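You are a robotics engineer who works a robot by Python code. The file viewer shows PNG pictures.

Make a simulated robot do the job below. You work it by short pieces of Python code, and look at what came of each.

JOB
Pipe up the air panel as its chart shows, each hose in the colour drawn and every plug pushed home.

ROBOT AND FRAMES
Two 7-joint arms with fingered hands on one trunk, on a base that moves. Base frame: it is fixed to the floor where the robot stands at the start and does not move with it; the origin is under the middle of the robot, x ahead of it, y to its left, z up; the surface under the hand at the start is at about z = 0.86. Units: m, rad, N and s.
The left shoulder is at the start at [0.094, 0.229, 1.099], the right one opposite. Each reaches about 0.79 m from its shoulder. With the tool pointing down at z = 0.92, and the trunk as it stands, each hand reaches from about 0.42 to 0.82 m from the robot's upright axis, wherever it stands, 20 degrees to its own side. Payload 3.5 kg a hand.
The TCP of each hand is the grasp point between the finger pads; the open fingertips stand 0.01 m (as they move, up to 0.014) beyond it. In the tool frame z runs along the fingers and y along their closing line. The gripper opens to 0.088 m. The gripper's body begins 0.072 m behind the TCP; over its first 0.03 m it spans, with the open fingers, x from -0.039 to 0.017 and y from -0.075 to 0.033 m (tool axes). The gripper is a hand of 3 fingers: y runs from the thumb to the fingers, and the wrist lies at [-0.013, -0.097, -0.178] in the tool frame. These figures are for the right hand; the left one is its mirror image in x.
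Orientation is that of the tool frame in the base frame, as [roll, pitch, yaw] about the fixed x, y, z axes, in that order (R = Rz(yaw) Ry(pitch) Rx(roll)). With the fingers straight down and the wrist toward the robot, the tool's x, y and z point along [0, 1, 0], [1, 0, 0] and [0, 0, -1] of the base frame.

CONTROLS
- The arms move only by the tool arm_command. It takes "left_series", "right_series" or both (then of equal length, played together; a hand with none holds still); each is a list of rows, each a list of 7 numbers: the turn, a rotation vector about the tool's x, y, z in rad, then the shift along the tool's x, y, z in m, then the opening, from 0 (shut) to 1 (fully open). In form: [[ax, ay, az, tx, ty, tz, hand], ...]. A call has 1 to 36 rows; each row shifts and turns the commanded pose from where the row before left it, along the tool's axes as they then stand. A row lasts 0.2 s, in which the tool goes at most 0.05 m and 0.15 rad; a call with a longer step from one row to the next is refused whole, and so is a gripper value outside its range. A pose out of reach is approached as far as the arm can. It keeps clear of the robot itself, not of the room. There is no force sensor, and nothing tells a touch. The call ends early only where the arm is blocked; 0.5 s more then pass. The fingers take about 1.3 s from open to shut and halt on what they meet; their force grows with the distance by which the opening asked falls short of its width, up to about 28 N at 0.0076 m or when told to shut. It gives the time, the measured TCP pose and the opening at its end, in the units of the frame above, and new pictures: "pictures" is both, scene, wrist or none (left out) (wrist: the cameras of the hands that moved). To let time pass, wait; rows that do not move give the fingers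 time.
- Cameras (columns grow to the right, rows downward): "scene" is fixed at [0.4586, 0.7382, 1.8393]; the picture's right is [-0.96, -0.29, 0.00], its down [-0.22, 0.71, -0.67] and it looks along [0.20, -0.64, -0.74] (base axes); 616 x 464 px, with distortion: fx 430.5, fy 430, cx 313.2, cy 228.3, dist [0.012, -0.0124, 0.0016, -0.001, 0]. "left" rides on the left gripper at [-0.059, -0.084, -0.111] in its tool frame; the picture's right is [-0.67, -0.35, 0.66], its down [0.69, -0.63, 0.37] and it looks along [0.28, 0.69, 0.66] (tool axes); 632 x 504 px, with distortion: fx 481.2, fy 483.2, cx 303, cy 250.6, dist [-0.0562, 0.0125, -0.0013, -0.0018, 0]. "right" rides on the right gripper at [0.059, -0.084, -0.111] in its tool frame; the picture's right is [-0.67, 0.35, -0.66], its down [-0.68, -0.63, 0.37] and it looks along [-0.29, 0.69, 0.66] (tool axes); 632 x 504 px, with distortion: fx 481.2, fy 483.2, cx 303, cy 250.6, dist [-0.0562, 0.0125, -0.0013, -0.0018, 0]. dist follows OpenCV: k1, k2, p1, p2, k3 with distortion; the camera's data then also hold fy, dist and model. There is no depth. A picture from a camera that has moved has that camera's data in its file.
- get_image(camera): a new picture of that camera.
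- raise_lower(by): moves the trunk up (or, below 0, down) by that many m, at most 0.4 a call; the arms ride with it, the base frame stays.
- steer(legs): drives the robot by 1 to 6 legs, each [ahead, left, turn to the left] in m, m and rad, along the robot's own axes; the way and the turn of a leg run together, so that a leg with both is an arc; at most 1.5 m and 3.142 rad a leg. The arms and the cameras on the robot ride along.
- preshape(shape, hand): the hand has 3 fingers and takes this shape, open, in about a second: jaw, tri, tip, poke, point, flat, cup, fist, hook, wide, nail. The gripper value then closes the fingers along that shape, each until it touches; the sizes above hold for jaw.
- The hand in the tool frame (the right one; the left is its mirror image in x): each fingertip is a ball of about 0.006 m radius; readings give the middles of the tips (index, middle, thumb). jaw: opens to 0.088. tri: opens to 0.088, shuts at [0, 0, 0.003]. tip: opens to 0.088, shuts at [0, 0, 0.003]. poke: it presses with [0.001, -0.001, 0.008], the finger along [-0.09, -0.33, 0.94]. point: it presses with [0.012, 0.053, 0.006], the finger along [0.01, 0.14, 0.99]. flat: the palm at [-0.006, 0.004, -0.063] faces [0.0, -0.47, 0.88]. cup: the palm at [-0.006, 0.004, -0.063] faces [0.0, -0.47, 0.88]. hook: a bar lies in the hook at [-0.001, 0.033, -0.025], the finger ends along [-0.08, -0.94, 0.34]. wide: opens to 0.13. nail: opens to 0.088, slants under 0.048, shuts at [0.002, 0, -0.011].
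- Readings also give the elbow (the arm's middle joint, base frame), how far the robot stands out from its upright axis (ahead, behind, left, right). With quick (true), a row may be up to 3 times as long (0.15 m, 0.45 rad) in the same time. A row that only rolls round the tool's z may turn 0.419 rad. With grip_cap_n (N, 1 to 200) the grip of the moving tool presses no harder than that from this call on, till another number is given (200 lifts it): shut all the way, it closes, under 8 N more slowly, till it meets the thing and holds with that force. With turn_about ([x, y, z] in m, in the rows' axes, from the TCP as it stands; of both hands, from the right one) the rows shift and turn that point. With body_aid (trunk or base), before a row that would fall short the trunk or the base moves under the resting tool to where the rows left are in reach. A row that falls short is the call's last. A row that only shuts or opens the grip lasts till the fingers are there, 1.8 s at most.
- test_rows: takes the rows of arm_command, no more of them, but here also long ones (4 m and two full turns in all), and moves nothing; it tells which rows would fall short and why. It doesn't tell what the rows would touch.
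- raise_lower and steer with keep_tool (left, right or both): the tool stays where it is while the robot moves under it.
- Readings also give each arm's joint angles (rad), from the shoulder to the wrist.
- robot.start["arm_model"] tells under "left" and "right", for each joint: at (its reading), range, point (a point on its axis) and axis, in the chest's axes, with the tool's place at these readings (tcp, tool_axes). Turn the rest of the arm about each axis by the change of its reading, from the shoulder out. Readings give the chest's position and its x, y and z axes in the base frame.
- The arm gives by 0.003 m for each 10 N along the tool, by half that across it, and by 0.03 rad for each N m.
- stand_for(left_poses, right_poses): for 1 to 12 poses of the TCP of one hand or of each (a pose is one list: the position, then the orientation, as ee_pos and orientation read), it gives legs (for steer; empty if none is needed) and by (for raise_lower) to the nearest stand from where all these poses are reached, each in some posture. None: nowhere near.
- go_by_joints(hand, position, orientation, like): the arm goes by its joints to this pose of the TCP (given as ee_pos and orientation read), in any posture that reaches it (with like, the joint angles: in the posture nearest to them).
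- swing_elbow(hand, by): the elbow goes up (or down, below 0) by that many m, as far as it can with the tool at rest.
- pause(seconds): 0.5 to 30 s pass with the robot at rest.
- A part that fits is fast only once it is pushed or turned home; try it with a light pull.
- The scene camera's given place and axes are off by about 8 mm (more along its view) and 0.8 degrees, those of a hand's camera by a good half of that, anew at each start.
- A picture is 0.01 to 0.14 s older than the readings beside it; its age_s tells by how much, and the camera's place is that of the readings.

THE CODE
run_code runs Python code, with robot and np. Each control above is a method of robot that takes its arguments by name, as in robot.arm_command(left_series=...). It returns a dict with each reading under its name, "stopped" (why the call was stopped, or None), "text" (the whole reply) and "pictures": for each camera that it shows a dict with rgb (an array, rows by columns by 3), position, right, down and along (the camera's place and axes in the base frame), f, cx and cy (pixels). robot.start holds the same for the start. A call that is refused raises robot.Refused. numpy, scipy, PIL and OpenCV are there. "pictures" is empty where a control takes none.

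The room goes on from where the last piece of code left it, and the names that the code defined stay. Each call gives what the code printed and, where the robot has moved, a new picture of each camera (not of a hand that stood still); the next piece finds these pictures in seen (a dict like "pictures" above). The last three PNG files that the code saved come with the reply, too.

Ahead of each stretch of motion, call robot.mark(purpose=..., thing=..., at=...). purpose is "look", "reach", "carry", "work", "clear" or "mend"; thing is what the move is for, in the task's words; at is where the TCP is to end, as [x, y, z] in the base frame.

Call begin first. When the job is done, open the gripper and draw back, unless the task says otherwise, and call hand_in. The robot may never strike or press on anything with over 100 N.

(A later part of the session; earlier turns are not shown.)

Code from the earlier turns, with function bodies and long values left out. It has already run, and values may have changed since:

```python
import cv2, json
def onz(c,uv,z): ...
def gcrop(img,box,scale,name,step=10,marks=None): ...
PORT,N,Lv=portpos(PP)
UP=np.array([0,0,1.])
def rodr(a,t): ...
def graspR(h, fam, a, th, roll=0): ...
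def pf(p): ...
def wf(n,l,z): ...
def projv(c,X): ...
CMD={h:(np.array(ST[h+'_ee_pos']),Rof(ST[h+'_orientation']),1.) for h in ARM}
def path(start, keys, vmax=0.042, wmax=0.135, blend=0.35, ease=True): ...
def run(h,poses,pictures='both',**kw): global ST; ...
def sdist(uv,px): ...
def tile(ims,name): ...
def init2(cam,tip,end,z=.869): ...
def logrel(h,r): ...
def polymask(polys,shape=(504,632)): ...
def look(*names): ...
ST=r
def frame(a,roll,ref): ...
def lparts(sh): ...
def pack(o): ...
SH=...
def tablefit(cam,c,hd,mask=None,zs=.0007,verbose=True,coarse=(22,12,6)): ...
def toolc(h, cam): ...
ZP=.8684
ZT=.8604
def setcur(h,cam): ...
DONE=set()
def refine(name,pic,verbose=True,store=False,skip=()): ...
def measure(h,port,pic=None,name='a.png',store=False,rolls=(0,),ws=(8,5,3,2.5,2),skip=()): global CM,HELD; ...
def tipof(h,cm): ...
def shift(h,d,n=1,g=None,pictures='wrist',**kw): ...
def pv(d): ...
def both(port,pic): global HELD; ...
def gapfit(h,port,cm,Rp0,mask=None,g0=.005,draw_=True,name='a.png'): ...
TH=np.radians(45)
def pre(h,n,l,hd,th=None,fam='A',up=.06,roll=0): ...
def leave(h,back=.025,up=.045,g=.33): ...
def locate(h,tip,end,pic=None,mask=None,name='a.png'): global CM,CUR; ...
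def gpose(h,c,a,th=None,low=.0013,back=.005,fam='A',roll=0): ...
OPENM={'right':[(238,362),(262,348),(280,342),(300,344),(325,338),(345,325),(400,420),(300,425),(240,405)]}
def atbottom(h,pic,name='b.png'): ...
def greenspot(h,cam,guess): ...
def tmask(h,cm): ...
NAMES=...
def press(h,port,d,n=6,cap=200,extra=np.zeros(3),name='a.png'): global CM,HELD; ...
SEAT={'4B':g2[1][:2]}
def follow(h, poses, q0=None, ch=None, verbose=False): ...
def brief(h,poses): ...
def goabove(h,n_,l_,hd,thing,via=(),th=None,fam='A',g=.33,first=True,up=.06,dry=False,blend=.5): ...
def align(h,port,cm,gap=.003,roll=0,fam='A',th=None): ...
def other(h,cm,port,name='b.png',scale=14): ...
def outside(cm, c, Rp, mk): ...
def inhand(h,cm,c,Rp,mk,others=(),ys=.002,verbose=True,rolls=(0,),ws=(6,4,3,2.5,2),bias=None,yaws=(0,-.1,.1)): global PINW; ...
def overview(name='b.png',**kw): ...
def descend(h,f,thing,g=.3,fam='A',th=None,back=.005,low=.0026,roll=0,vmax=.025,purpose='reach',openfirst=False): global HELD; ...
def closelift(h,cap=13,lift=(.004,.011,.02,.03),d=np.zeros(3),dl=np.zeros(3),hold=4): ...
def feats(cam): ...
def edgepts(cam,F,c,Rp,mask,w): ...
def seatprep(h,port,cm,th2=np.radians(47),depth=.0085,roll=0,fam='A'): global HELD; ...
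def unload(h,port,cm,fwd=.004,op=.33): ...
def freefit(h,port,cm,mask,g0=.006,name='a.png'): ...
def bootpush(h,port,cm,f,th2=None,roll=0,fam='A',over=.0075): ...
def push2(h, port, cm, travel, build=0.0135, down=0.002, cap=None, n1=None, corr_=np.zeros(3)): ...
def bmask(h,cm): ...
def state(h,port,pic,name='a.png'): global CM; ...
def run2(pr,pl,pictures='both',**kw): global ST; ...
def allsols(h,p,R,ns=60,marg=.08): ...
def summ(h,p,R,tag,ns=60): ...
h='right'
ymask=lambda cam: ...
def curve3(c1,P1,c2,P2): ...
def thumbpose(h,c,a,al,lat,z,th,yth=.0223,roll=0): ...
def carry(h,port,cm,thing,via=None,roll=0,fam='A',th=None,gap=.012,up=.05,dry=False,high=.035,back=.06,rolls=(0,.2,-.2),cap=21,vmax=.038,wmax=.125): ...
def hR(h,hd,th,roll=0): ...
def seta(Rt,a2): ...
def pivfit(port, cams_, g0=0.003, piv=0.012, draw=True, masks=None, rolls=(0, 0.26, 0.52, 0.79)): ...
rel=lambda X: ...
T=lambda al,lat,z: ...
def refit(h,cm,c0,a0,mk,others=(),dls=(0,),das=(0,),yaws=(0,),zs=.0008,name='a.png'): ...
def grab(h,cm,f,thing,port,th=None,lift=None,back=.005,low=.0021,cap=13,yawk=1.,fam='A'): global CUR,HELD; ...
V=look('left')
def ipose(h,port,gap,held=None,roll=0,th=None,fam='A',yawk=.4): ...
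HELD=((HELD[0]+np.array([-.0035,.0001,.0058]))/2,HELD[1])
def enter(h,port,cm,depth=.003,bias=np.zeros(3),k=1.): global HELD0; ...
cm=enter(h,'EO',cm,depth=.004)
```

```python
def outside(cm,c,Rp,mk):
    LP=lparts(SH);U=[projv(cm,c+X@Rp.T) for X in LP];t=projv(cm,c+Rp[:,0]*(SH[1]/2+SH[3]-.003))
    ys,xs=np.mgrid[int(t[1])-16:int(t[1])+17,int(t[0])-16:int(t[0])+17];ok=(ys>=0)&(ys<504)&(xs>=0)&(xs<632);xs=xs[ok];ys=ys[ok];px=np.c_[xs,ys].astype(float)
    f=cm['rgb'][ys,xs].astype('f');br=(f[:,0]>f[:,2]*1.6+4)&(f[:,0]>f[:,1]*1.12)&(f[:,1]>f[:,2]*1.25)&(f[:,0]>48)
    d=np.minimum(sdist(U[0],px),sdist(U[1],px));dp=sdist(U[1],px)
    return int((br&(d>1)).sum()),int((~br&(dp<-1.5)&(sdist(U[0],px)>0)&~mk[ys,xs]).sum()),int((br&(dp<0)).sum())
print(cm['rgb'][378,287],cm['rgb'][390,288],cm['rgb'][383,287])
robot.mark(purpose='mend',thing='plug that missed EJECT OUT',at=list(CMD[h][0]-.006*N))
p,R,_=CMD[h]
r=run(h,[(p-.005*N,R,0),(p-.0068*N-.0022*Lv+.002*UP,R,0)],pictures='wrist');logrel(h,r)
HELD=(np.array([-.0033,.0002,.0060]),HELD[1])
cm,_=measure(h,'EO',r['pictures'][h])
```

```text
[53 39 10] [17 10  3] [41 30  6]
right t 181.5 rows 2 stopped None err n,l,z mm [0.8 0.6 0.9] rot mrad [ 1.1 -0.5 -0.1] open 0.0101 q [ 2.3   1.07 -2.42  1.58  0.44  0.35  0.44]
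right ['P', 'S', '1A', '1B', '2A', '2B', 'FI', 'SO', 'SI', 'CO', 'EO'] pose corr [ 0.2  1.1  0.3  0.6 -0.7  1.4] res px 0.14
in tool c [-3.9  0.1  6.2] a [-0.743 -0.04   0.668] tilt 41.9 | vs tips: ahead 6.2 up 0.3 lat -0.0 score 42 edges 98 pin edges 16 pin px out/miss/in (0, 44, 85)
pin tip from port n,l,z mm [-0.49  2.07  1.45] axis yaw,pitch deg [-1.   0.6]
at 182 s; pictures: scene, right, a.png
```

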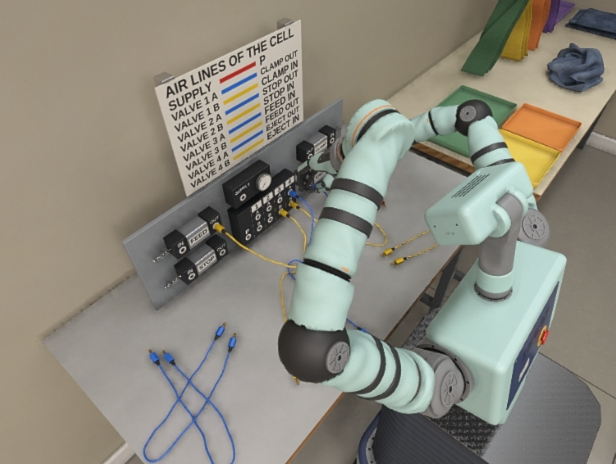

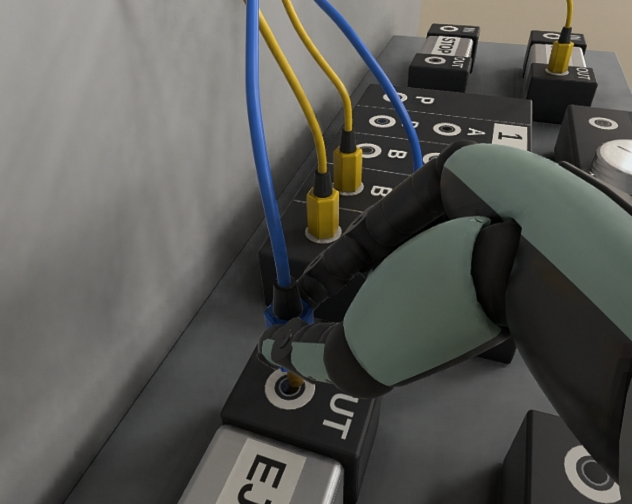

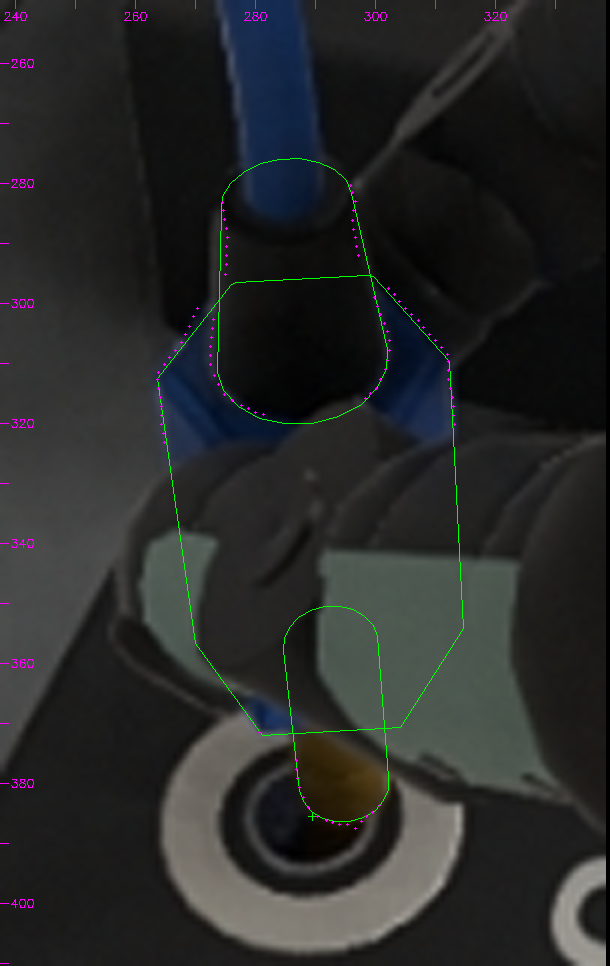

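```python
cm=enter(h,'EO',cm,depth=.0045)
```

```text
right t 182.9 rows 4 stopped None err n,l,z mm [-2.  -1.  -1.4] rot mrad [-1.3  0.5  1.6] open 0.01 q [ 2.28  1.08 -2.4   1.56  0.37  0.36  0.48]
[  1.3   9.6   3.   -0.8 -10.5   2.4]
right ['P', 'S', '1A', '1B', '2A', '2B', 'FI', 'SO', 'SI', 'CO', 'EO'] pose corr [ 1.4  0.2 -0.3 -0.5 -0.6 -0.4] res px 0.08
in tool c [-4.1  0.7  6.2] a [-0.728  0.04   0.684] tilt 43.2 | vs tips: ahead 5.6 up 0.4 lat 1.2 score 54 edges 86 pin edges 7 pin px out/miss/in (0, 0, 0)
pin tip from port n,l,z mm [ 3.1   1.26 -0.68] axis yaw,pitch deg [ 3.6 -0.7]
lag [1.4 1.5 0.2]
at 183 s; pictures: scene, right, a.png
```

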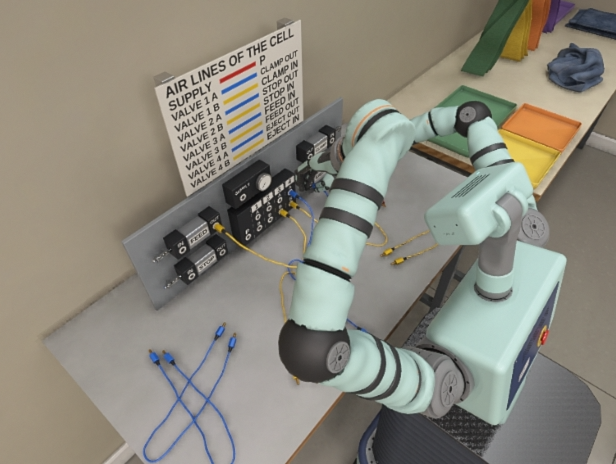

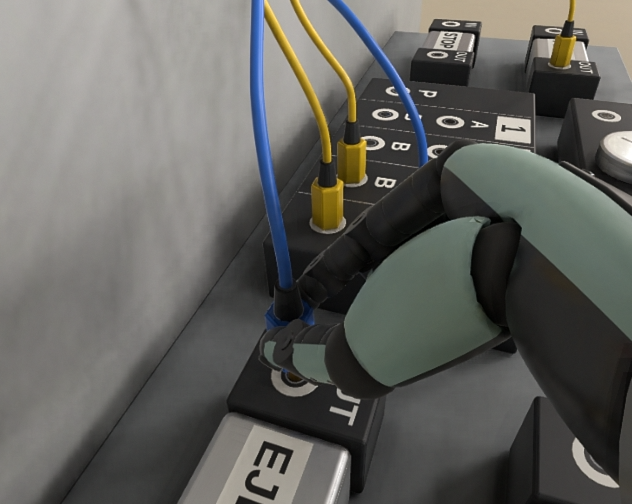

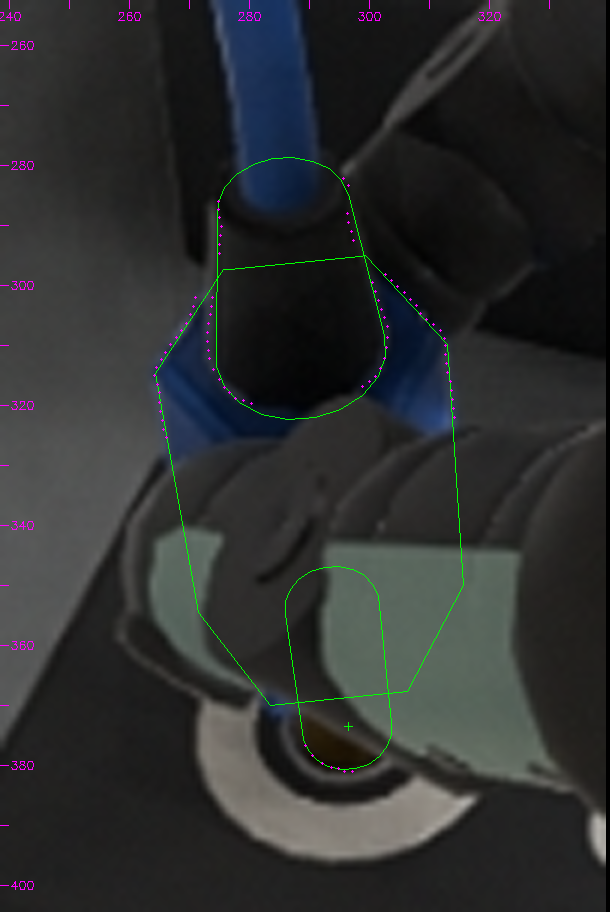

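```python
cm=refine(h,look(h)[h],verbose=False);p,R=toolc(h,cm);ct,Rt=HELD0
print(pv(p+R@ct-PORT['EO']),pv(R@Rt[:,0]),pv(CMD[h][0]-p),np.degrees(R[:,1]@N))
def press2(h,port,cm,held,lagn=.009,dz=-.0018,n=7,name='a.png',roll=0):
    # straight press from where the hand is: the held plug's centre goes on to the axis first
    setcur(h,cm);p,R,_=CMD[h];e=PORT[port]-(p+R@held[0]);d=e@N-SH[1]/2-.0005;lat=e-(e@N)*N;print('to go',round(d*1e3,1),'lat',pv(lat))
    tot=d+lagn;u=rodr(N,roll)@UP;ps=[]
    for i in range(n):
        x=tot*(i+1)/n;ps.append((p+lat*min(1,(i+1)/2)+x*N+dz*u*np.clip((x-(d-.006))/(.006+lagn),0,1),R,0))
    r=run(h,ps,pictures='wrist',grip_cap_n=200);logrel(h,r);print(np.array(r[h+'_fingertips'])[[0,2]].ravel()*1e3)
    cm=refine(h,r['pictures'][h]);p,R=toolc(h,cm);print('lag',pv(CMD[h][0]-p),'tips from face',pv(p+R@[0,0,.0033]-PORT[port]))
    g=gapfit(h,port,cm,frame(N,np.arctan2((R@held[1])[2,1],(R@held[1])[:,1]@Lv),UP),tmask(h,cm),g0=.0055,name=name)
    return cm,g
```

```text
[-23.6  -0.9  -0.3] [999.8 -17.7   9.1] [ 1.5  1.3 -0. ] -1.308968554204516
at 183 s; pictures: none, as the robot has not moved
```

```python
HELD=HELD0
cm,g=press2(h,'EO',cm,HELD0,lagn=.010)
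```

```text
to go 11.1 lat [-0.   0.9  0.3]
right t 184.8 rows 7 stopped None err n,l,z mm [-9.4  0.7  3.3] rot mrad [-5.6  2.8 -3. ] open 0.0112 q [ 2.24  1.03 -2.37  1.46  0.29  0.42  0.54]
[ 0.8  9.4  1.7  6.2 -9.3  0.4]
right ['P', 'S', '1A', '1B', '2A', '2B', 'FI', 'SO', 'SI'] pose corr [ 0.4  0.2  0.8 -0.2 -1.2 -0.9] res px 0.08
lag [ 8.4 -0.9 -2.7] tips from face [-15.8   0.6   0.4]
gap mm 6.4 score 38 [-18.4  -0.   -0.1]
at 185 s; pictures: scene, right, left, a.png
```

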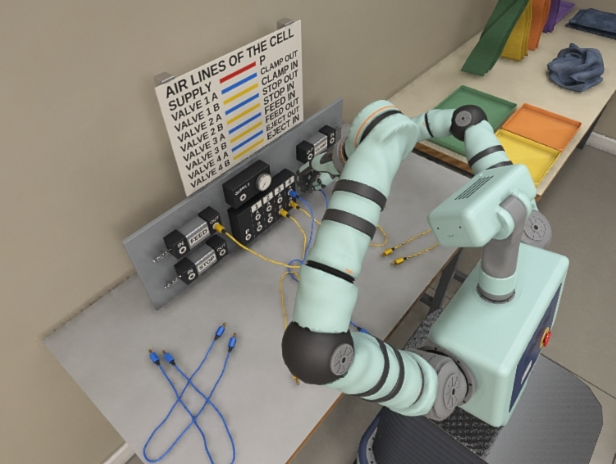

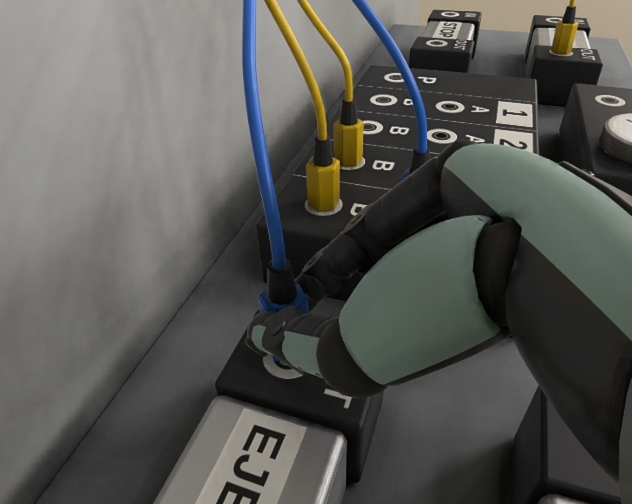

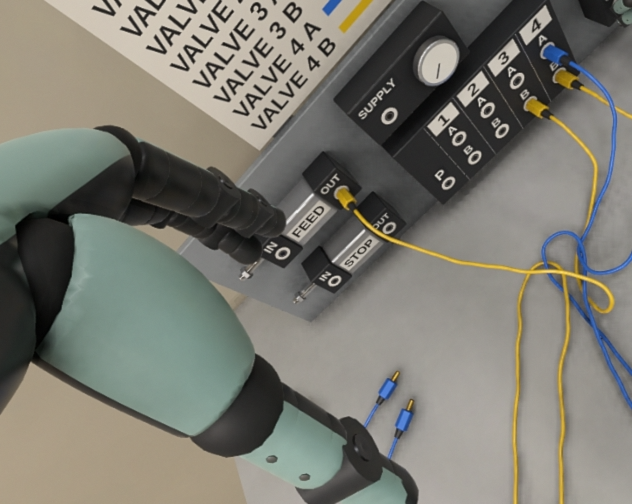

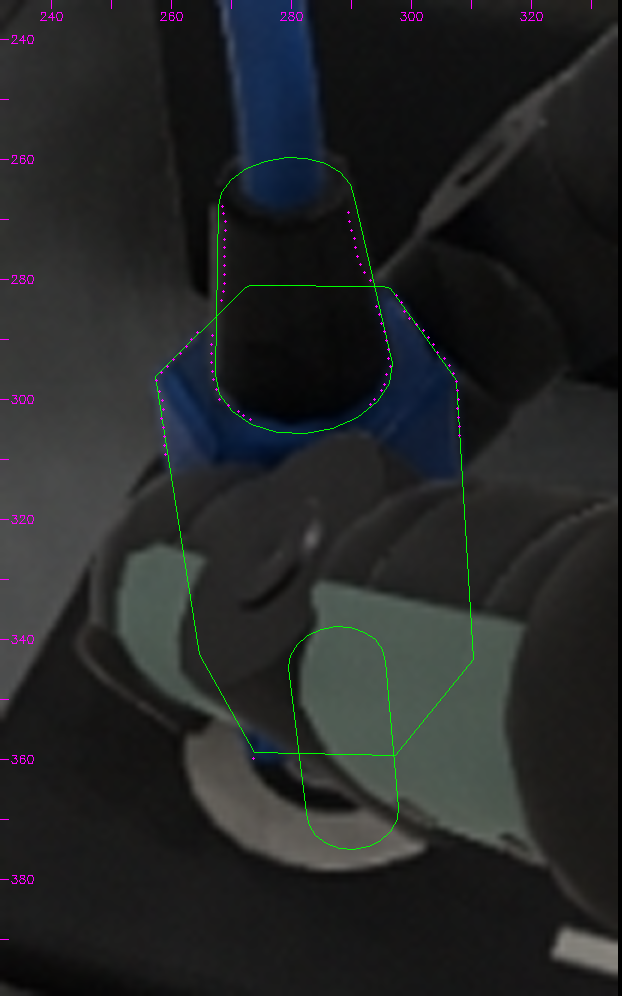

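```python
cm,f=state(h,'EO',look(h)[h])
g=pivfit('EO',[cm],g0=.012,piv=.004,masks=[tmask(h,cm)]);tile(g[2],'b.png')
print(ST[h+'_fingertips'])
```

```text
lag [ 8.4 -0.9 -2.7] pinch point from port [-15.8  -0.2   0.4]
gap mm 5.5 score 51 centre [-17.5   0.9  -0.5] yaw,pitch [-2.3  1.4]
EO gap mm 5.8 score 49 centre [-17.8   0.7  -0.5] yaw,pitch [-1.8  1.2]
[[0.0008, 0.0094, 0.0017], [-0.0074, -0.0029, -0.0489], [0.0062, -0.0093, 0.0004]]
at 185 s; pictures: a.png, b.png
```

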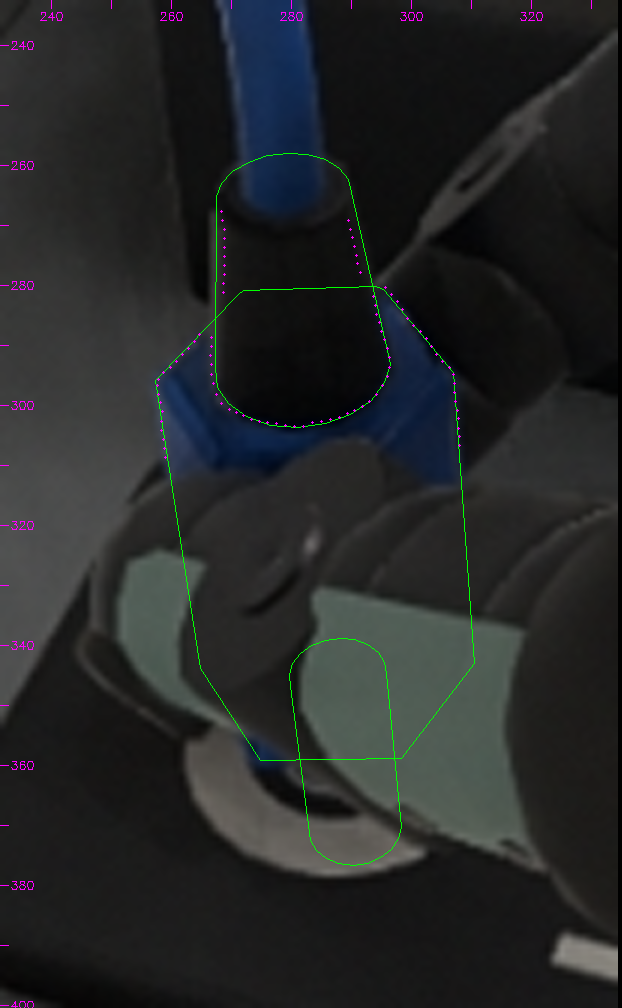

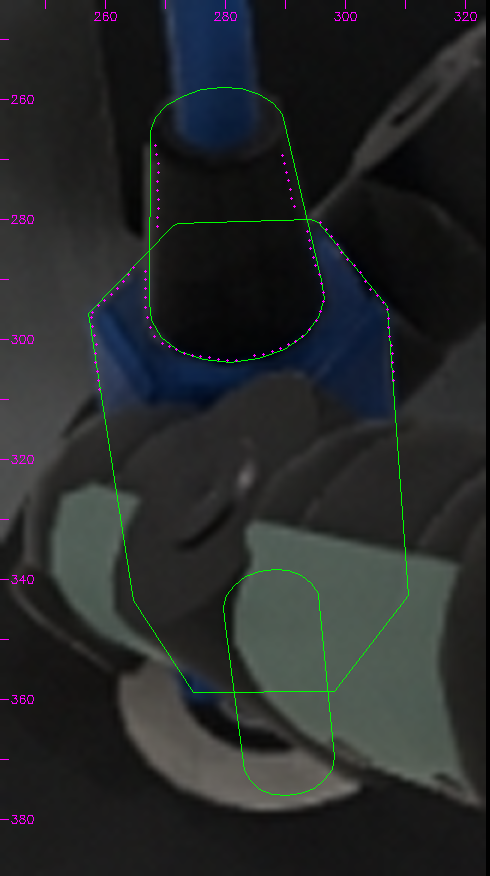

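```python
r=shift(h,-.0024*Lv+.0007*UP+.0005*N,n=2)
cm,f=state(h,'EO',r['pictures'][h])
```

```text
right t 185.7 rows 2 stopped None err n,l,z mm [-5.9  2.   1.5] rot mrad [-8.3  2.8 -5.9] open 0.0112 q [ 2.24  1.03 -2.37  1.44  0.29  0.43  0.54]
[ 0.1 10.5  3.   6.2 -9.3  0.4]
lag [ 4.7 -2.6 -2.1] pinch point from port [-11.6  -0.8   0.4]
gap mm 2.2 score 40 centre [-14.2   0.2  -0.4] yaw,pitch [-0.6  1.1]
at 186 s; pictures: scene, right, a.png
```

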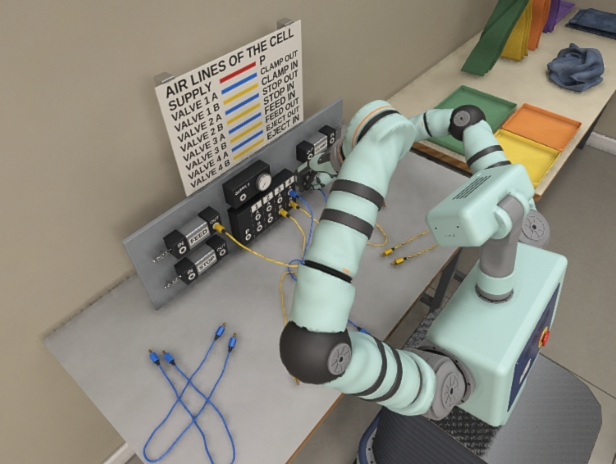

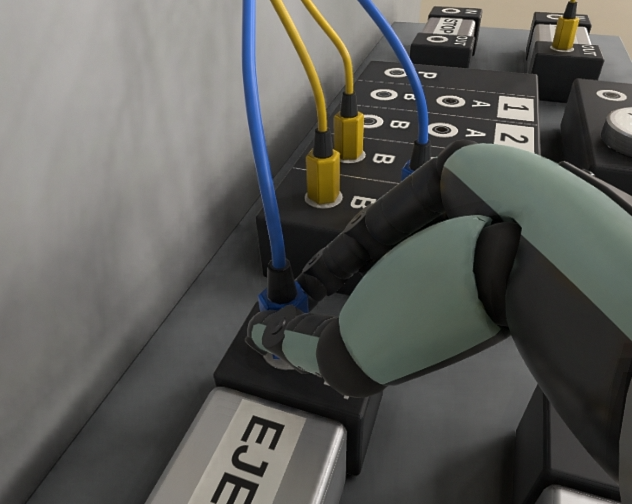

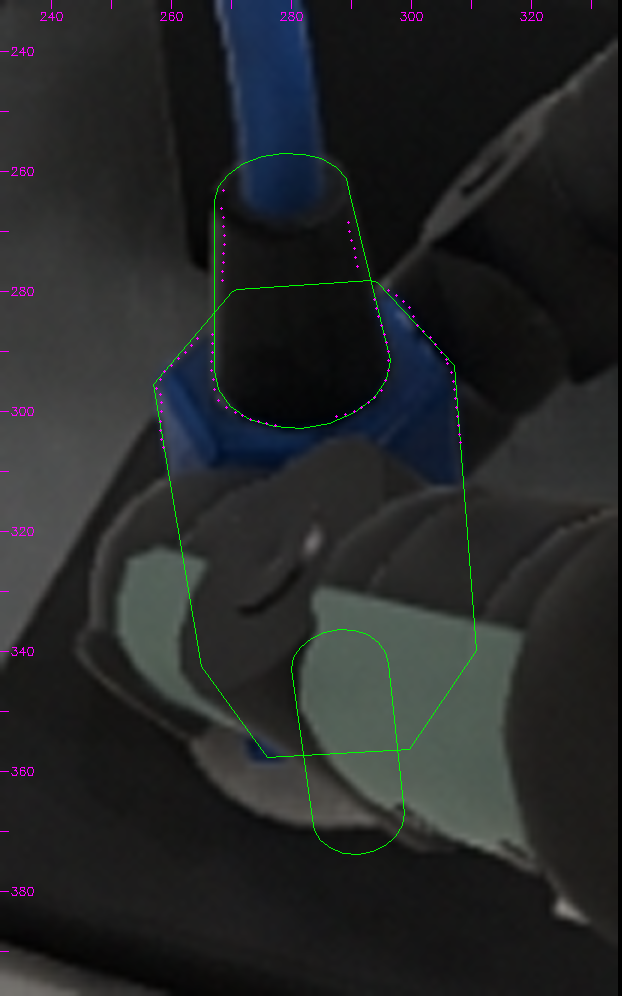

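```python
cm,g=press(h,'EO',.0048,n=2,extra=-.0008*Lv+.0002*UP)
```

```text
right t 186.6 rows 2 stopped None err n,l,z mm [-9.   3.6  2.9] rot mrad [-10.    2.8  -4.5] open 0.0113 q [ 2.19  1.03 -2.32  1.42  0.2   0.44  0.6 ]
[ 0.1 10.5  3.   6.8 -8.8  1.2]
right ['P', 'S', '1A', '1B', '2A', '2B', 'FI', 'SO', 'SI'] pose corr [ 0.7  0.2  0.4 -1.  -0.3  0.9] res px 0.11
lag [ 8.6 -2.6 -2.8] tips from face [-10.6  -0.8   1.4]
gap mm 1.2 score 50 [-13.2   0.    0. ]
at 187 s; pictures: scene, a.png
```

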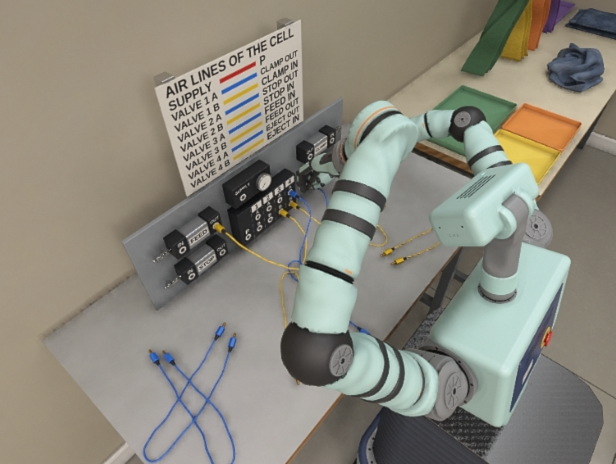

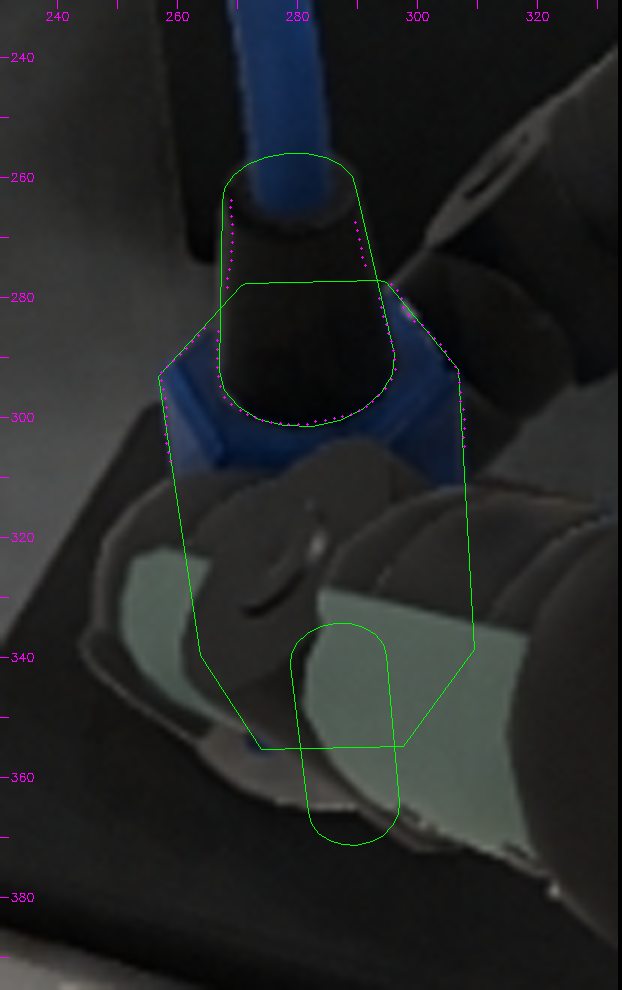

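```python
def pullrelease(h,port,cm,g_,pull=.0055,op=.33,klat=.8):
    p,R=toolc(h,cm);lag=CMD[h][0]-p;d=-(lag@N+pull)*N-klat*(lag-(lag@N)*N)
    robot.mark(purpose='work',thing=f'light pull on the plug in {NAMES[port]}',at=list(CMD[h][0]+d))
    r=shift(h,d,n=3)
    cm=refine(h,r['pictures'][h],verbose=False);p,R=toolc(h,cm);print('pull lag',pv(CMD[h][0]-p))
    mk=tmask(h,cm);g1=gapfit(h,port,cm,g_[1][1],mk,g0=.004,name=None)
    if g1[0]>.003: tile([g1[2]],'a.png');print('NOT HOME');return cm,g1
    robot.mark(purpose='clear',thing=f'plug in {NAMES[port]}',at=list(CMD[h][0]))
    r=shift(h,np.zeros(3),g=op)
    DONE.add(port);cm=refine(h,r['pictures'][h],verbose=False);g2=gapfit(h,port,cm,g1[1][1],polymask([OPENM[h]]),g0=.004,name=None);tile([g1[2],g2[2]],'a.png');SEAT[port]=g2[1][:2]
    setcur(h,cm);return cm,g2
cm,g=pullrelease(h,'EO',cm,g)
```

```text
right t 187.6 rows 3 stopped None err n,l,z mm [ 1.8  0.5 -0.1] rot mrad [-2.6 -3.2 -3. ] open 0.0107 q [ 2.22  1.06 -2.32  1.48  0.21  0.39  0.6 ]
[ 0.1 10.5  3.   4.6 -9.   1.5]
pull lag [-2.5 -0.6  0.5]
gap mm 1.1 score 45 [-13.1   0.    0.1]
right t 189.1 rows 1 stopped None err n,l,z mm [ 0.8  0.4 -0.7] rot mrad [-0.3 -1.2 -1.5] open 0.0297 q [ 2.22  1.06 -2.32  1.48  0.21  0.38  0.6 ]
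[ -0.1  20.3   2.5   0.5 -21.7   2.4]
gap mm 1.3 score 66 [-13.3  -0.1  -0.2]
at 189 s; pictures: scene, right, left, a.png
```

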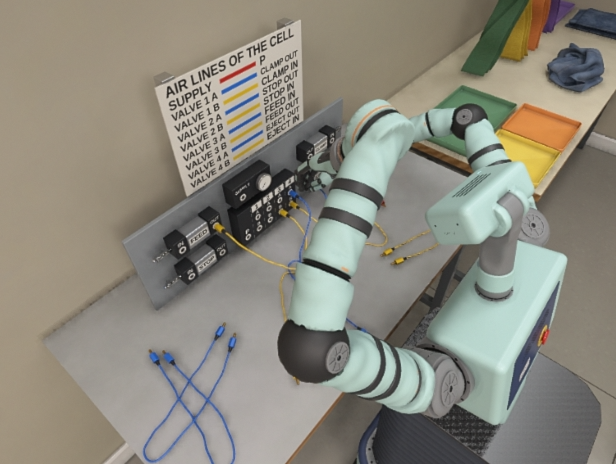

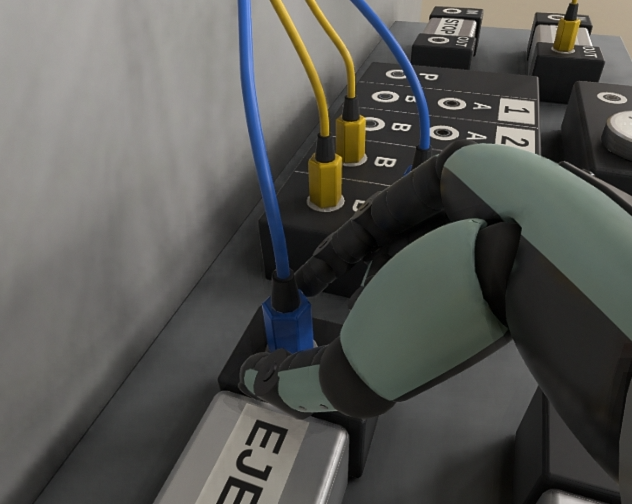

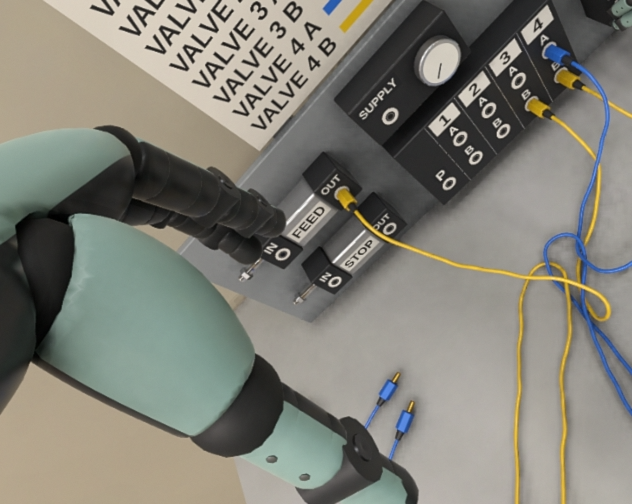

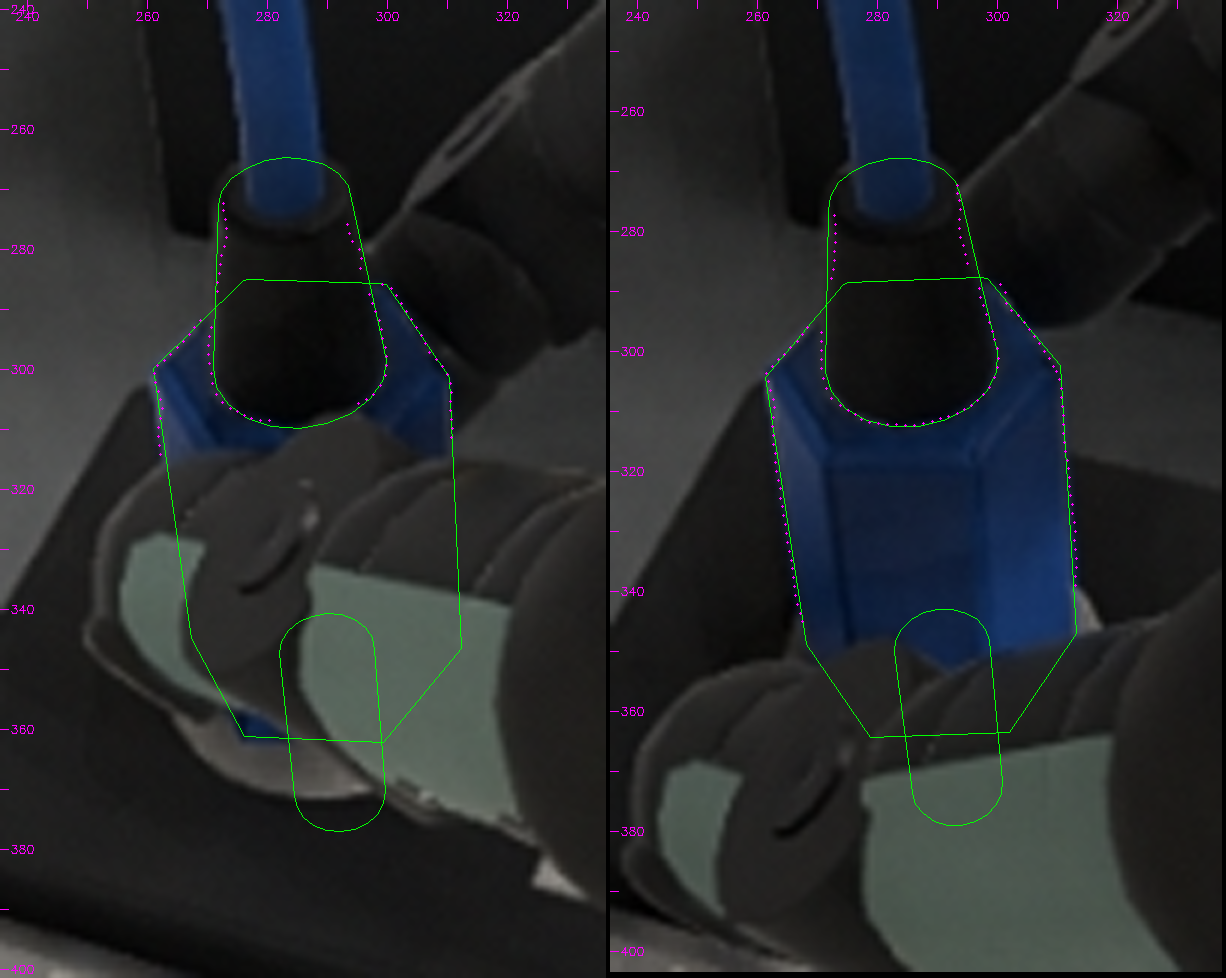

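```python
p,R,_=CMD[h];k1=(p-.025*N+.04*UP,R,.33)
pp,Rp_=pre(h,-.316,-.164,72,up=.06)
keys=[k1,(wf(-.2,-.2,1.02),hR(h,30,45),.33),(pp+.02*UP,Rp_,.33),(pp,Rp_,.33)]
ps=path(CMD[h],keys,blend=.5,vmax=.038);print(len(ps),brief(h,path(CMD[h],keys+[(pp-.06*UP,Rp_,.33)],blend=.5,vmax=.08,wmax=.25)))
robot.mark(purpose='reach',thing='yellow hose plug',at=list(pp-.06*UP))
r=run(h,ps[:2],pictures='wrist');logrel(h,r);cm0=refine(h,r['pictures'][h],verbose=False)
ims=[]
for k,col in (('EO','blue'),('4A','blue'),('4B','yellow'),('3B','yellow')):
    COLOR=col;g=pivfit(k,[cm0]);ims+=g[2];gapfit(h,k,cm0,g[1][1],None,name=None)
tile(ims,'b.png');COLOR='yellow'
r=run(h,ps[2:],pictures='wrist');logrel(h,r)
```

```text
13 every row is in reach
right t 190.0 rows 2 stopped None err n,l,z mm [-2.2 -0.   0.9] rot mrad [6.4 0.9 3.8] open 0.0292 q [ 2.4   1.17 -2.4   1.65  0.1   0.38  0.72]
EO gap mm 0.5 score 94 centre [-12.5   0.4  -0.2] yaw,pitch [-1.   0.7]
gap mm 1.2 score 89 [-13.2   0.    0.1]
4A gap mm 0.7 score 25 centre [-12.7  -0.   -0.4] yaw,pitch [0.  0.9]
gap mm 0.8 score 17 [-12.8  -0.1  -0.2]
4B gap mm 0.6 score 53 centre [-12.6   0.    0.1] yaw,pitch [-0.1 -0.3]
gap mm 0.6 score 55 [-12.6   0.    0.1]
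3B gap mm 0.6 score 49 centre [-12.6   0.    0. ] yaw,pitch [-0. -0.]
gap mm 0.6 score 49 [-12.6  -0.    0. ]
right t 192.7 rows 11 stopped None err n,l,z mm [-1.2  1.4 -1.2] rot mrad [ 0.6 -4.6  2.1] open 0.0292 q [ 2.16  1.55 -2.14  2.12 -0.61  1.23 -0.05]
at 193 s; pictures: scene, right, b.png
```

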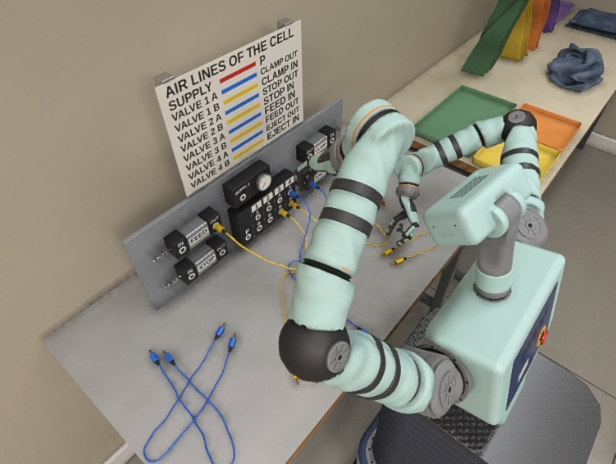

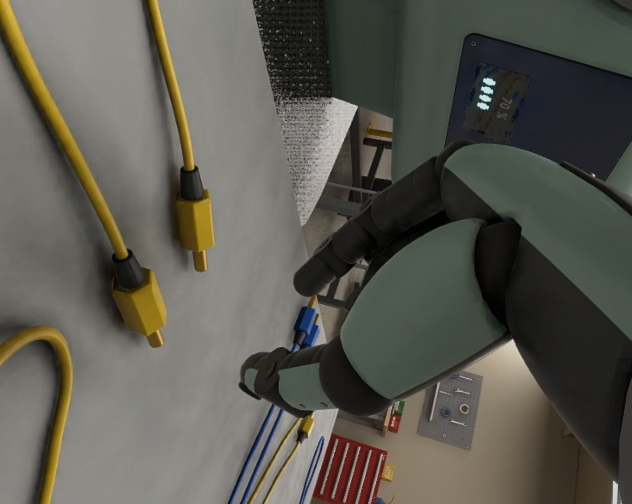

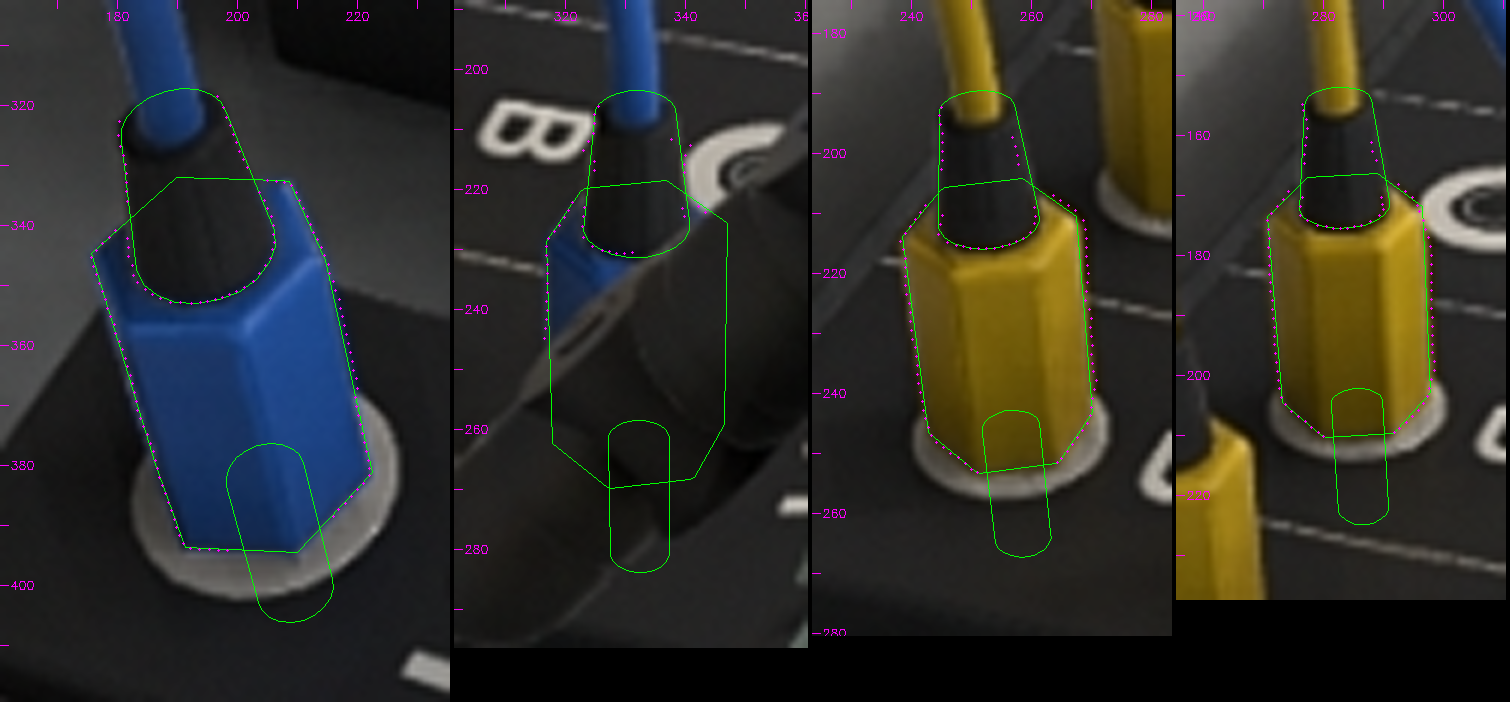

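```python
cm,f=locate(h,(157,340),(122,254),r['pictures'][h])
_,fb_=None,tablefit(cm,init2(cm,(201,266),(189,170),ZP)[:2],init2(cm,(201,266),(189,170),ZP)[2],zs=.003,coarse=(10,6))
```

```text
right no ports
plug n,l,z [-0.3144 -0.1631  0.8679] heading 74.3 pitch -0.2 edges 184 rms 0.28
plug n,l,z [-0.357  -0.1558  0.868 ] heading 66.0 pitch -0.1 edges 165 rms 0.2
at 193 s; pictures: a.png
```

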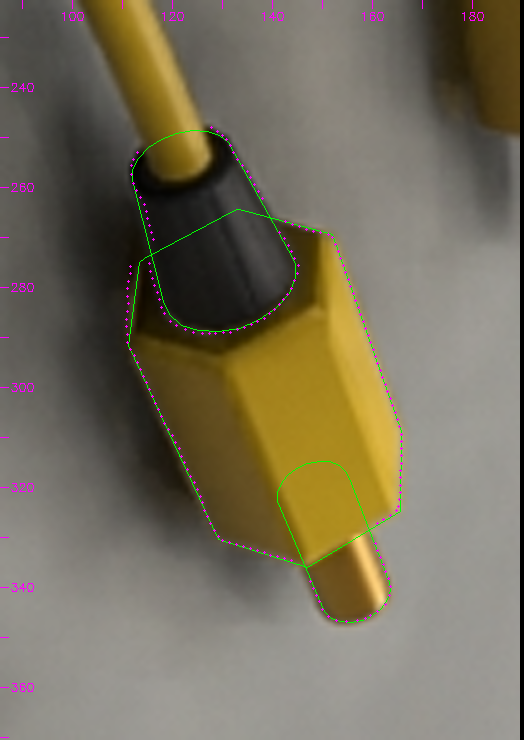

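```python
ah=f[1][:,0].copy();ah[2]=0;s=np.cross(UP,ah)
C_=[rel(onz(cm,u,ZT+.003)) for u in [(5,355),(30,334),(52,333),(66,360),(64,400)]];print(C_)
if min(np.hypot(c_[0]+5,c_[1]+21) for c_ in C_)>11:
    cm,fb=descend(h,f,'yellow hose plug',g=.3)
```

```text
[array([-28., -46.,   3.]), array([-26., -38.,   3.]), array([-19., -32.,   3.]), array([ -6., -33.,   3.]), array([  6., -41.,   3.])]
right t 193.9 rows 4 stopped None err n,l,z mm [0.7 0.7 1.9] rot mrad [ 4.1  2.4 -4.5] open 0.0268 q [ 1.99  1.44 -2.13  2.05 -0.61  1.15 -0.17]
[[0.0004, 0.0186, 0.0022], [-0.0071, -0.0034, -0.0402], [0.0006, -0.0196, 0.003]] [0.4849, -0.0998, 0.8695]
edges [107] rms [0.39]
plug vs tips: ahead 5.2 left -0.6 up 1.5 yaw -0.3 plug z 0.868014466118587
at 194 s; pictures: scene, right, b.png
```

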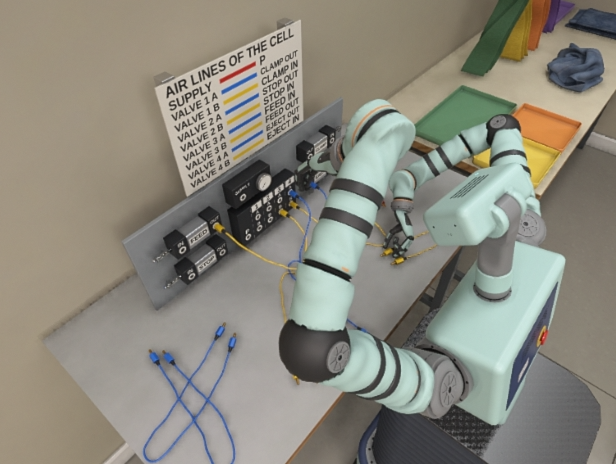

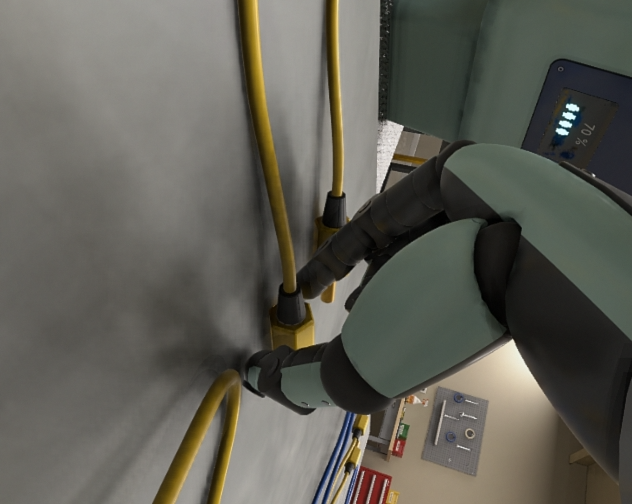

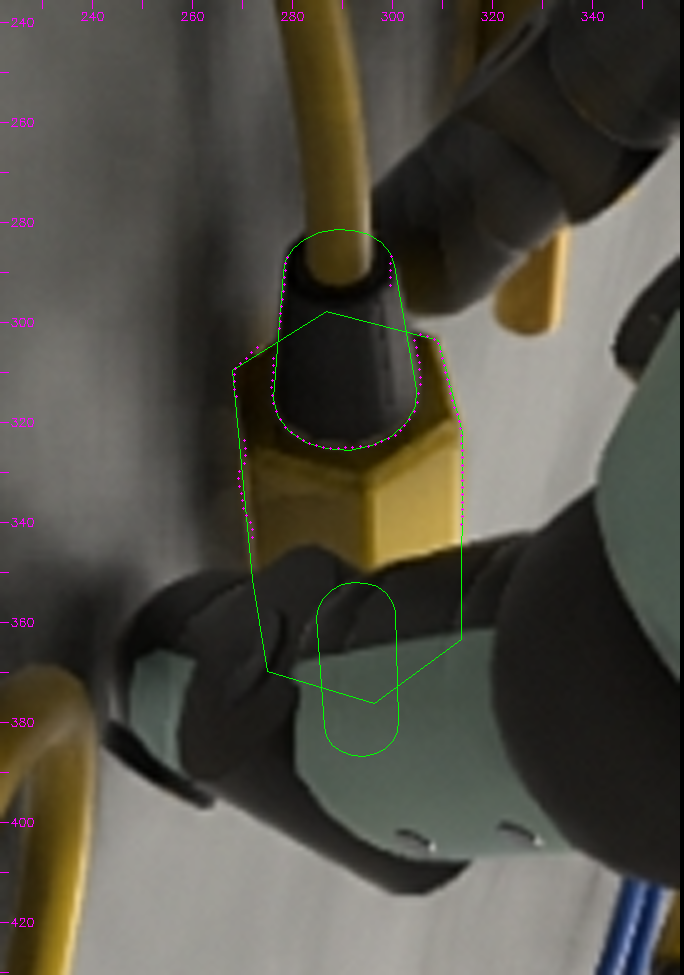

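```python
robot.mark(purpose='carry',thing='yellow hose plug to valve 1 B',at=list(PORT['1B']-.04*N))
r=closelift(h,cap=13,dl=.012*ah)
cm,_=measure(h,None,r['pictures'][h],rolls=(0,.26,.52,.79))
V=look('left');gcrop(V['left']['rgb'],(400,100,632,460),3,'b.png');
```

```text
right t 196.2 rows 9 stopped None err n,l,z mm [ 1.1 -0.4  1. ] rot mrad [ 3.1  4.4 -4.5] open 0.01 q [ 2.09  1.45 -2.14  2.06 -0.58  1.18 -0.12]
[[0.0003, 0.0133, 0.003], [-0.0073, -0.0017, -0.0471], [0.0003, -0.0095, 0.0032]]
right no ports
in tool c [-3.8 -0.1  4.5] a [-0.705  0.009  0.71 ] tilt 45.2 | vs tips: ahead 3.8 up 1.9 lat -2.0 score 65 edges 88 pin edges 9 pin px out/miss/in (0, 0, 92)
at 196 s; pictures: scene, right, a.png, b.png
```

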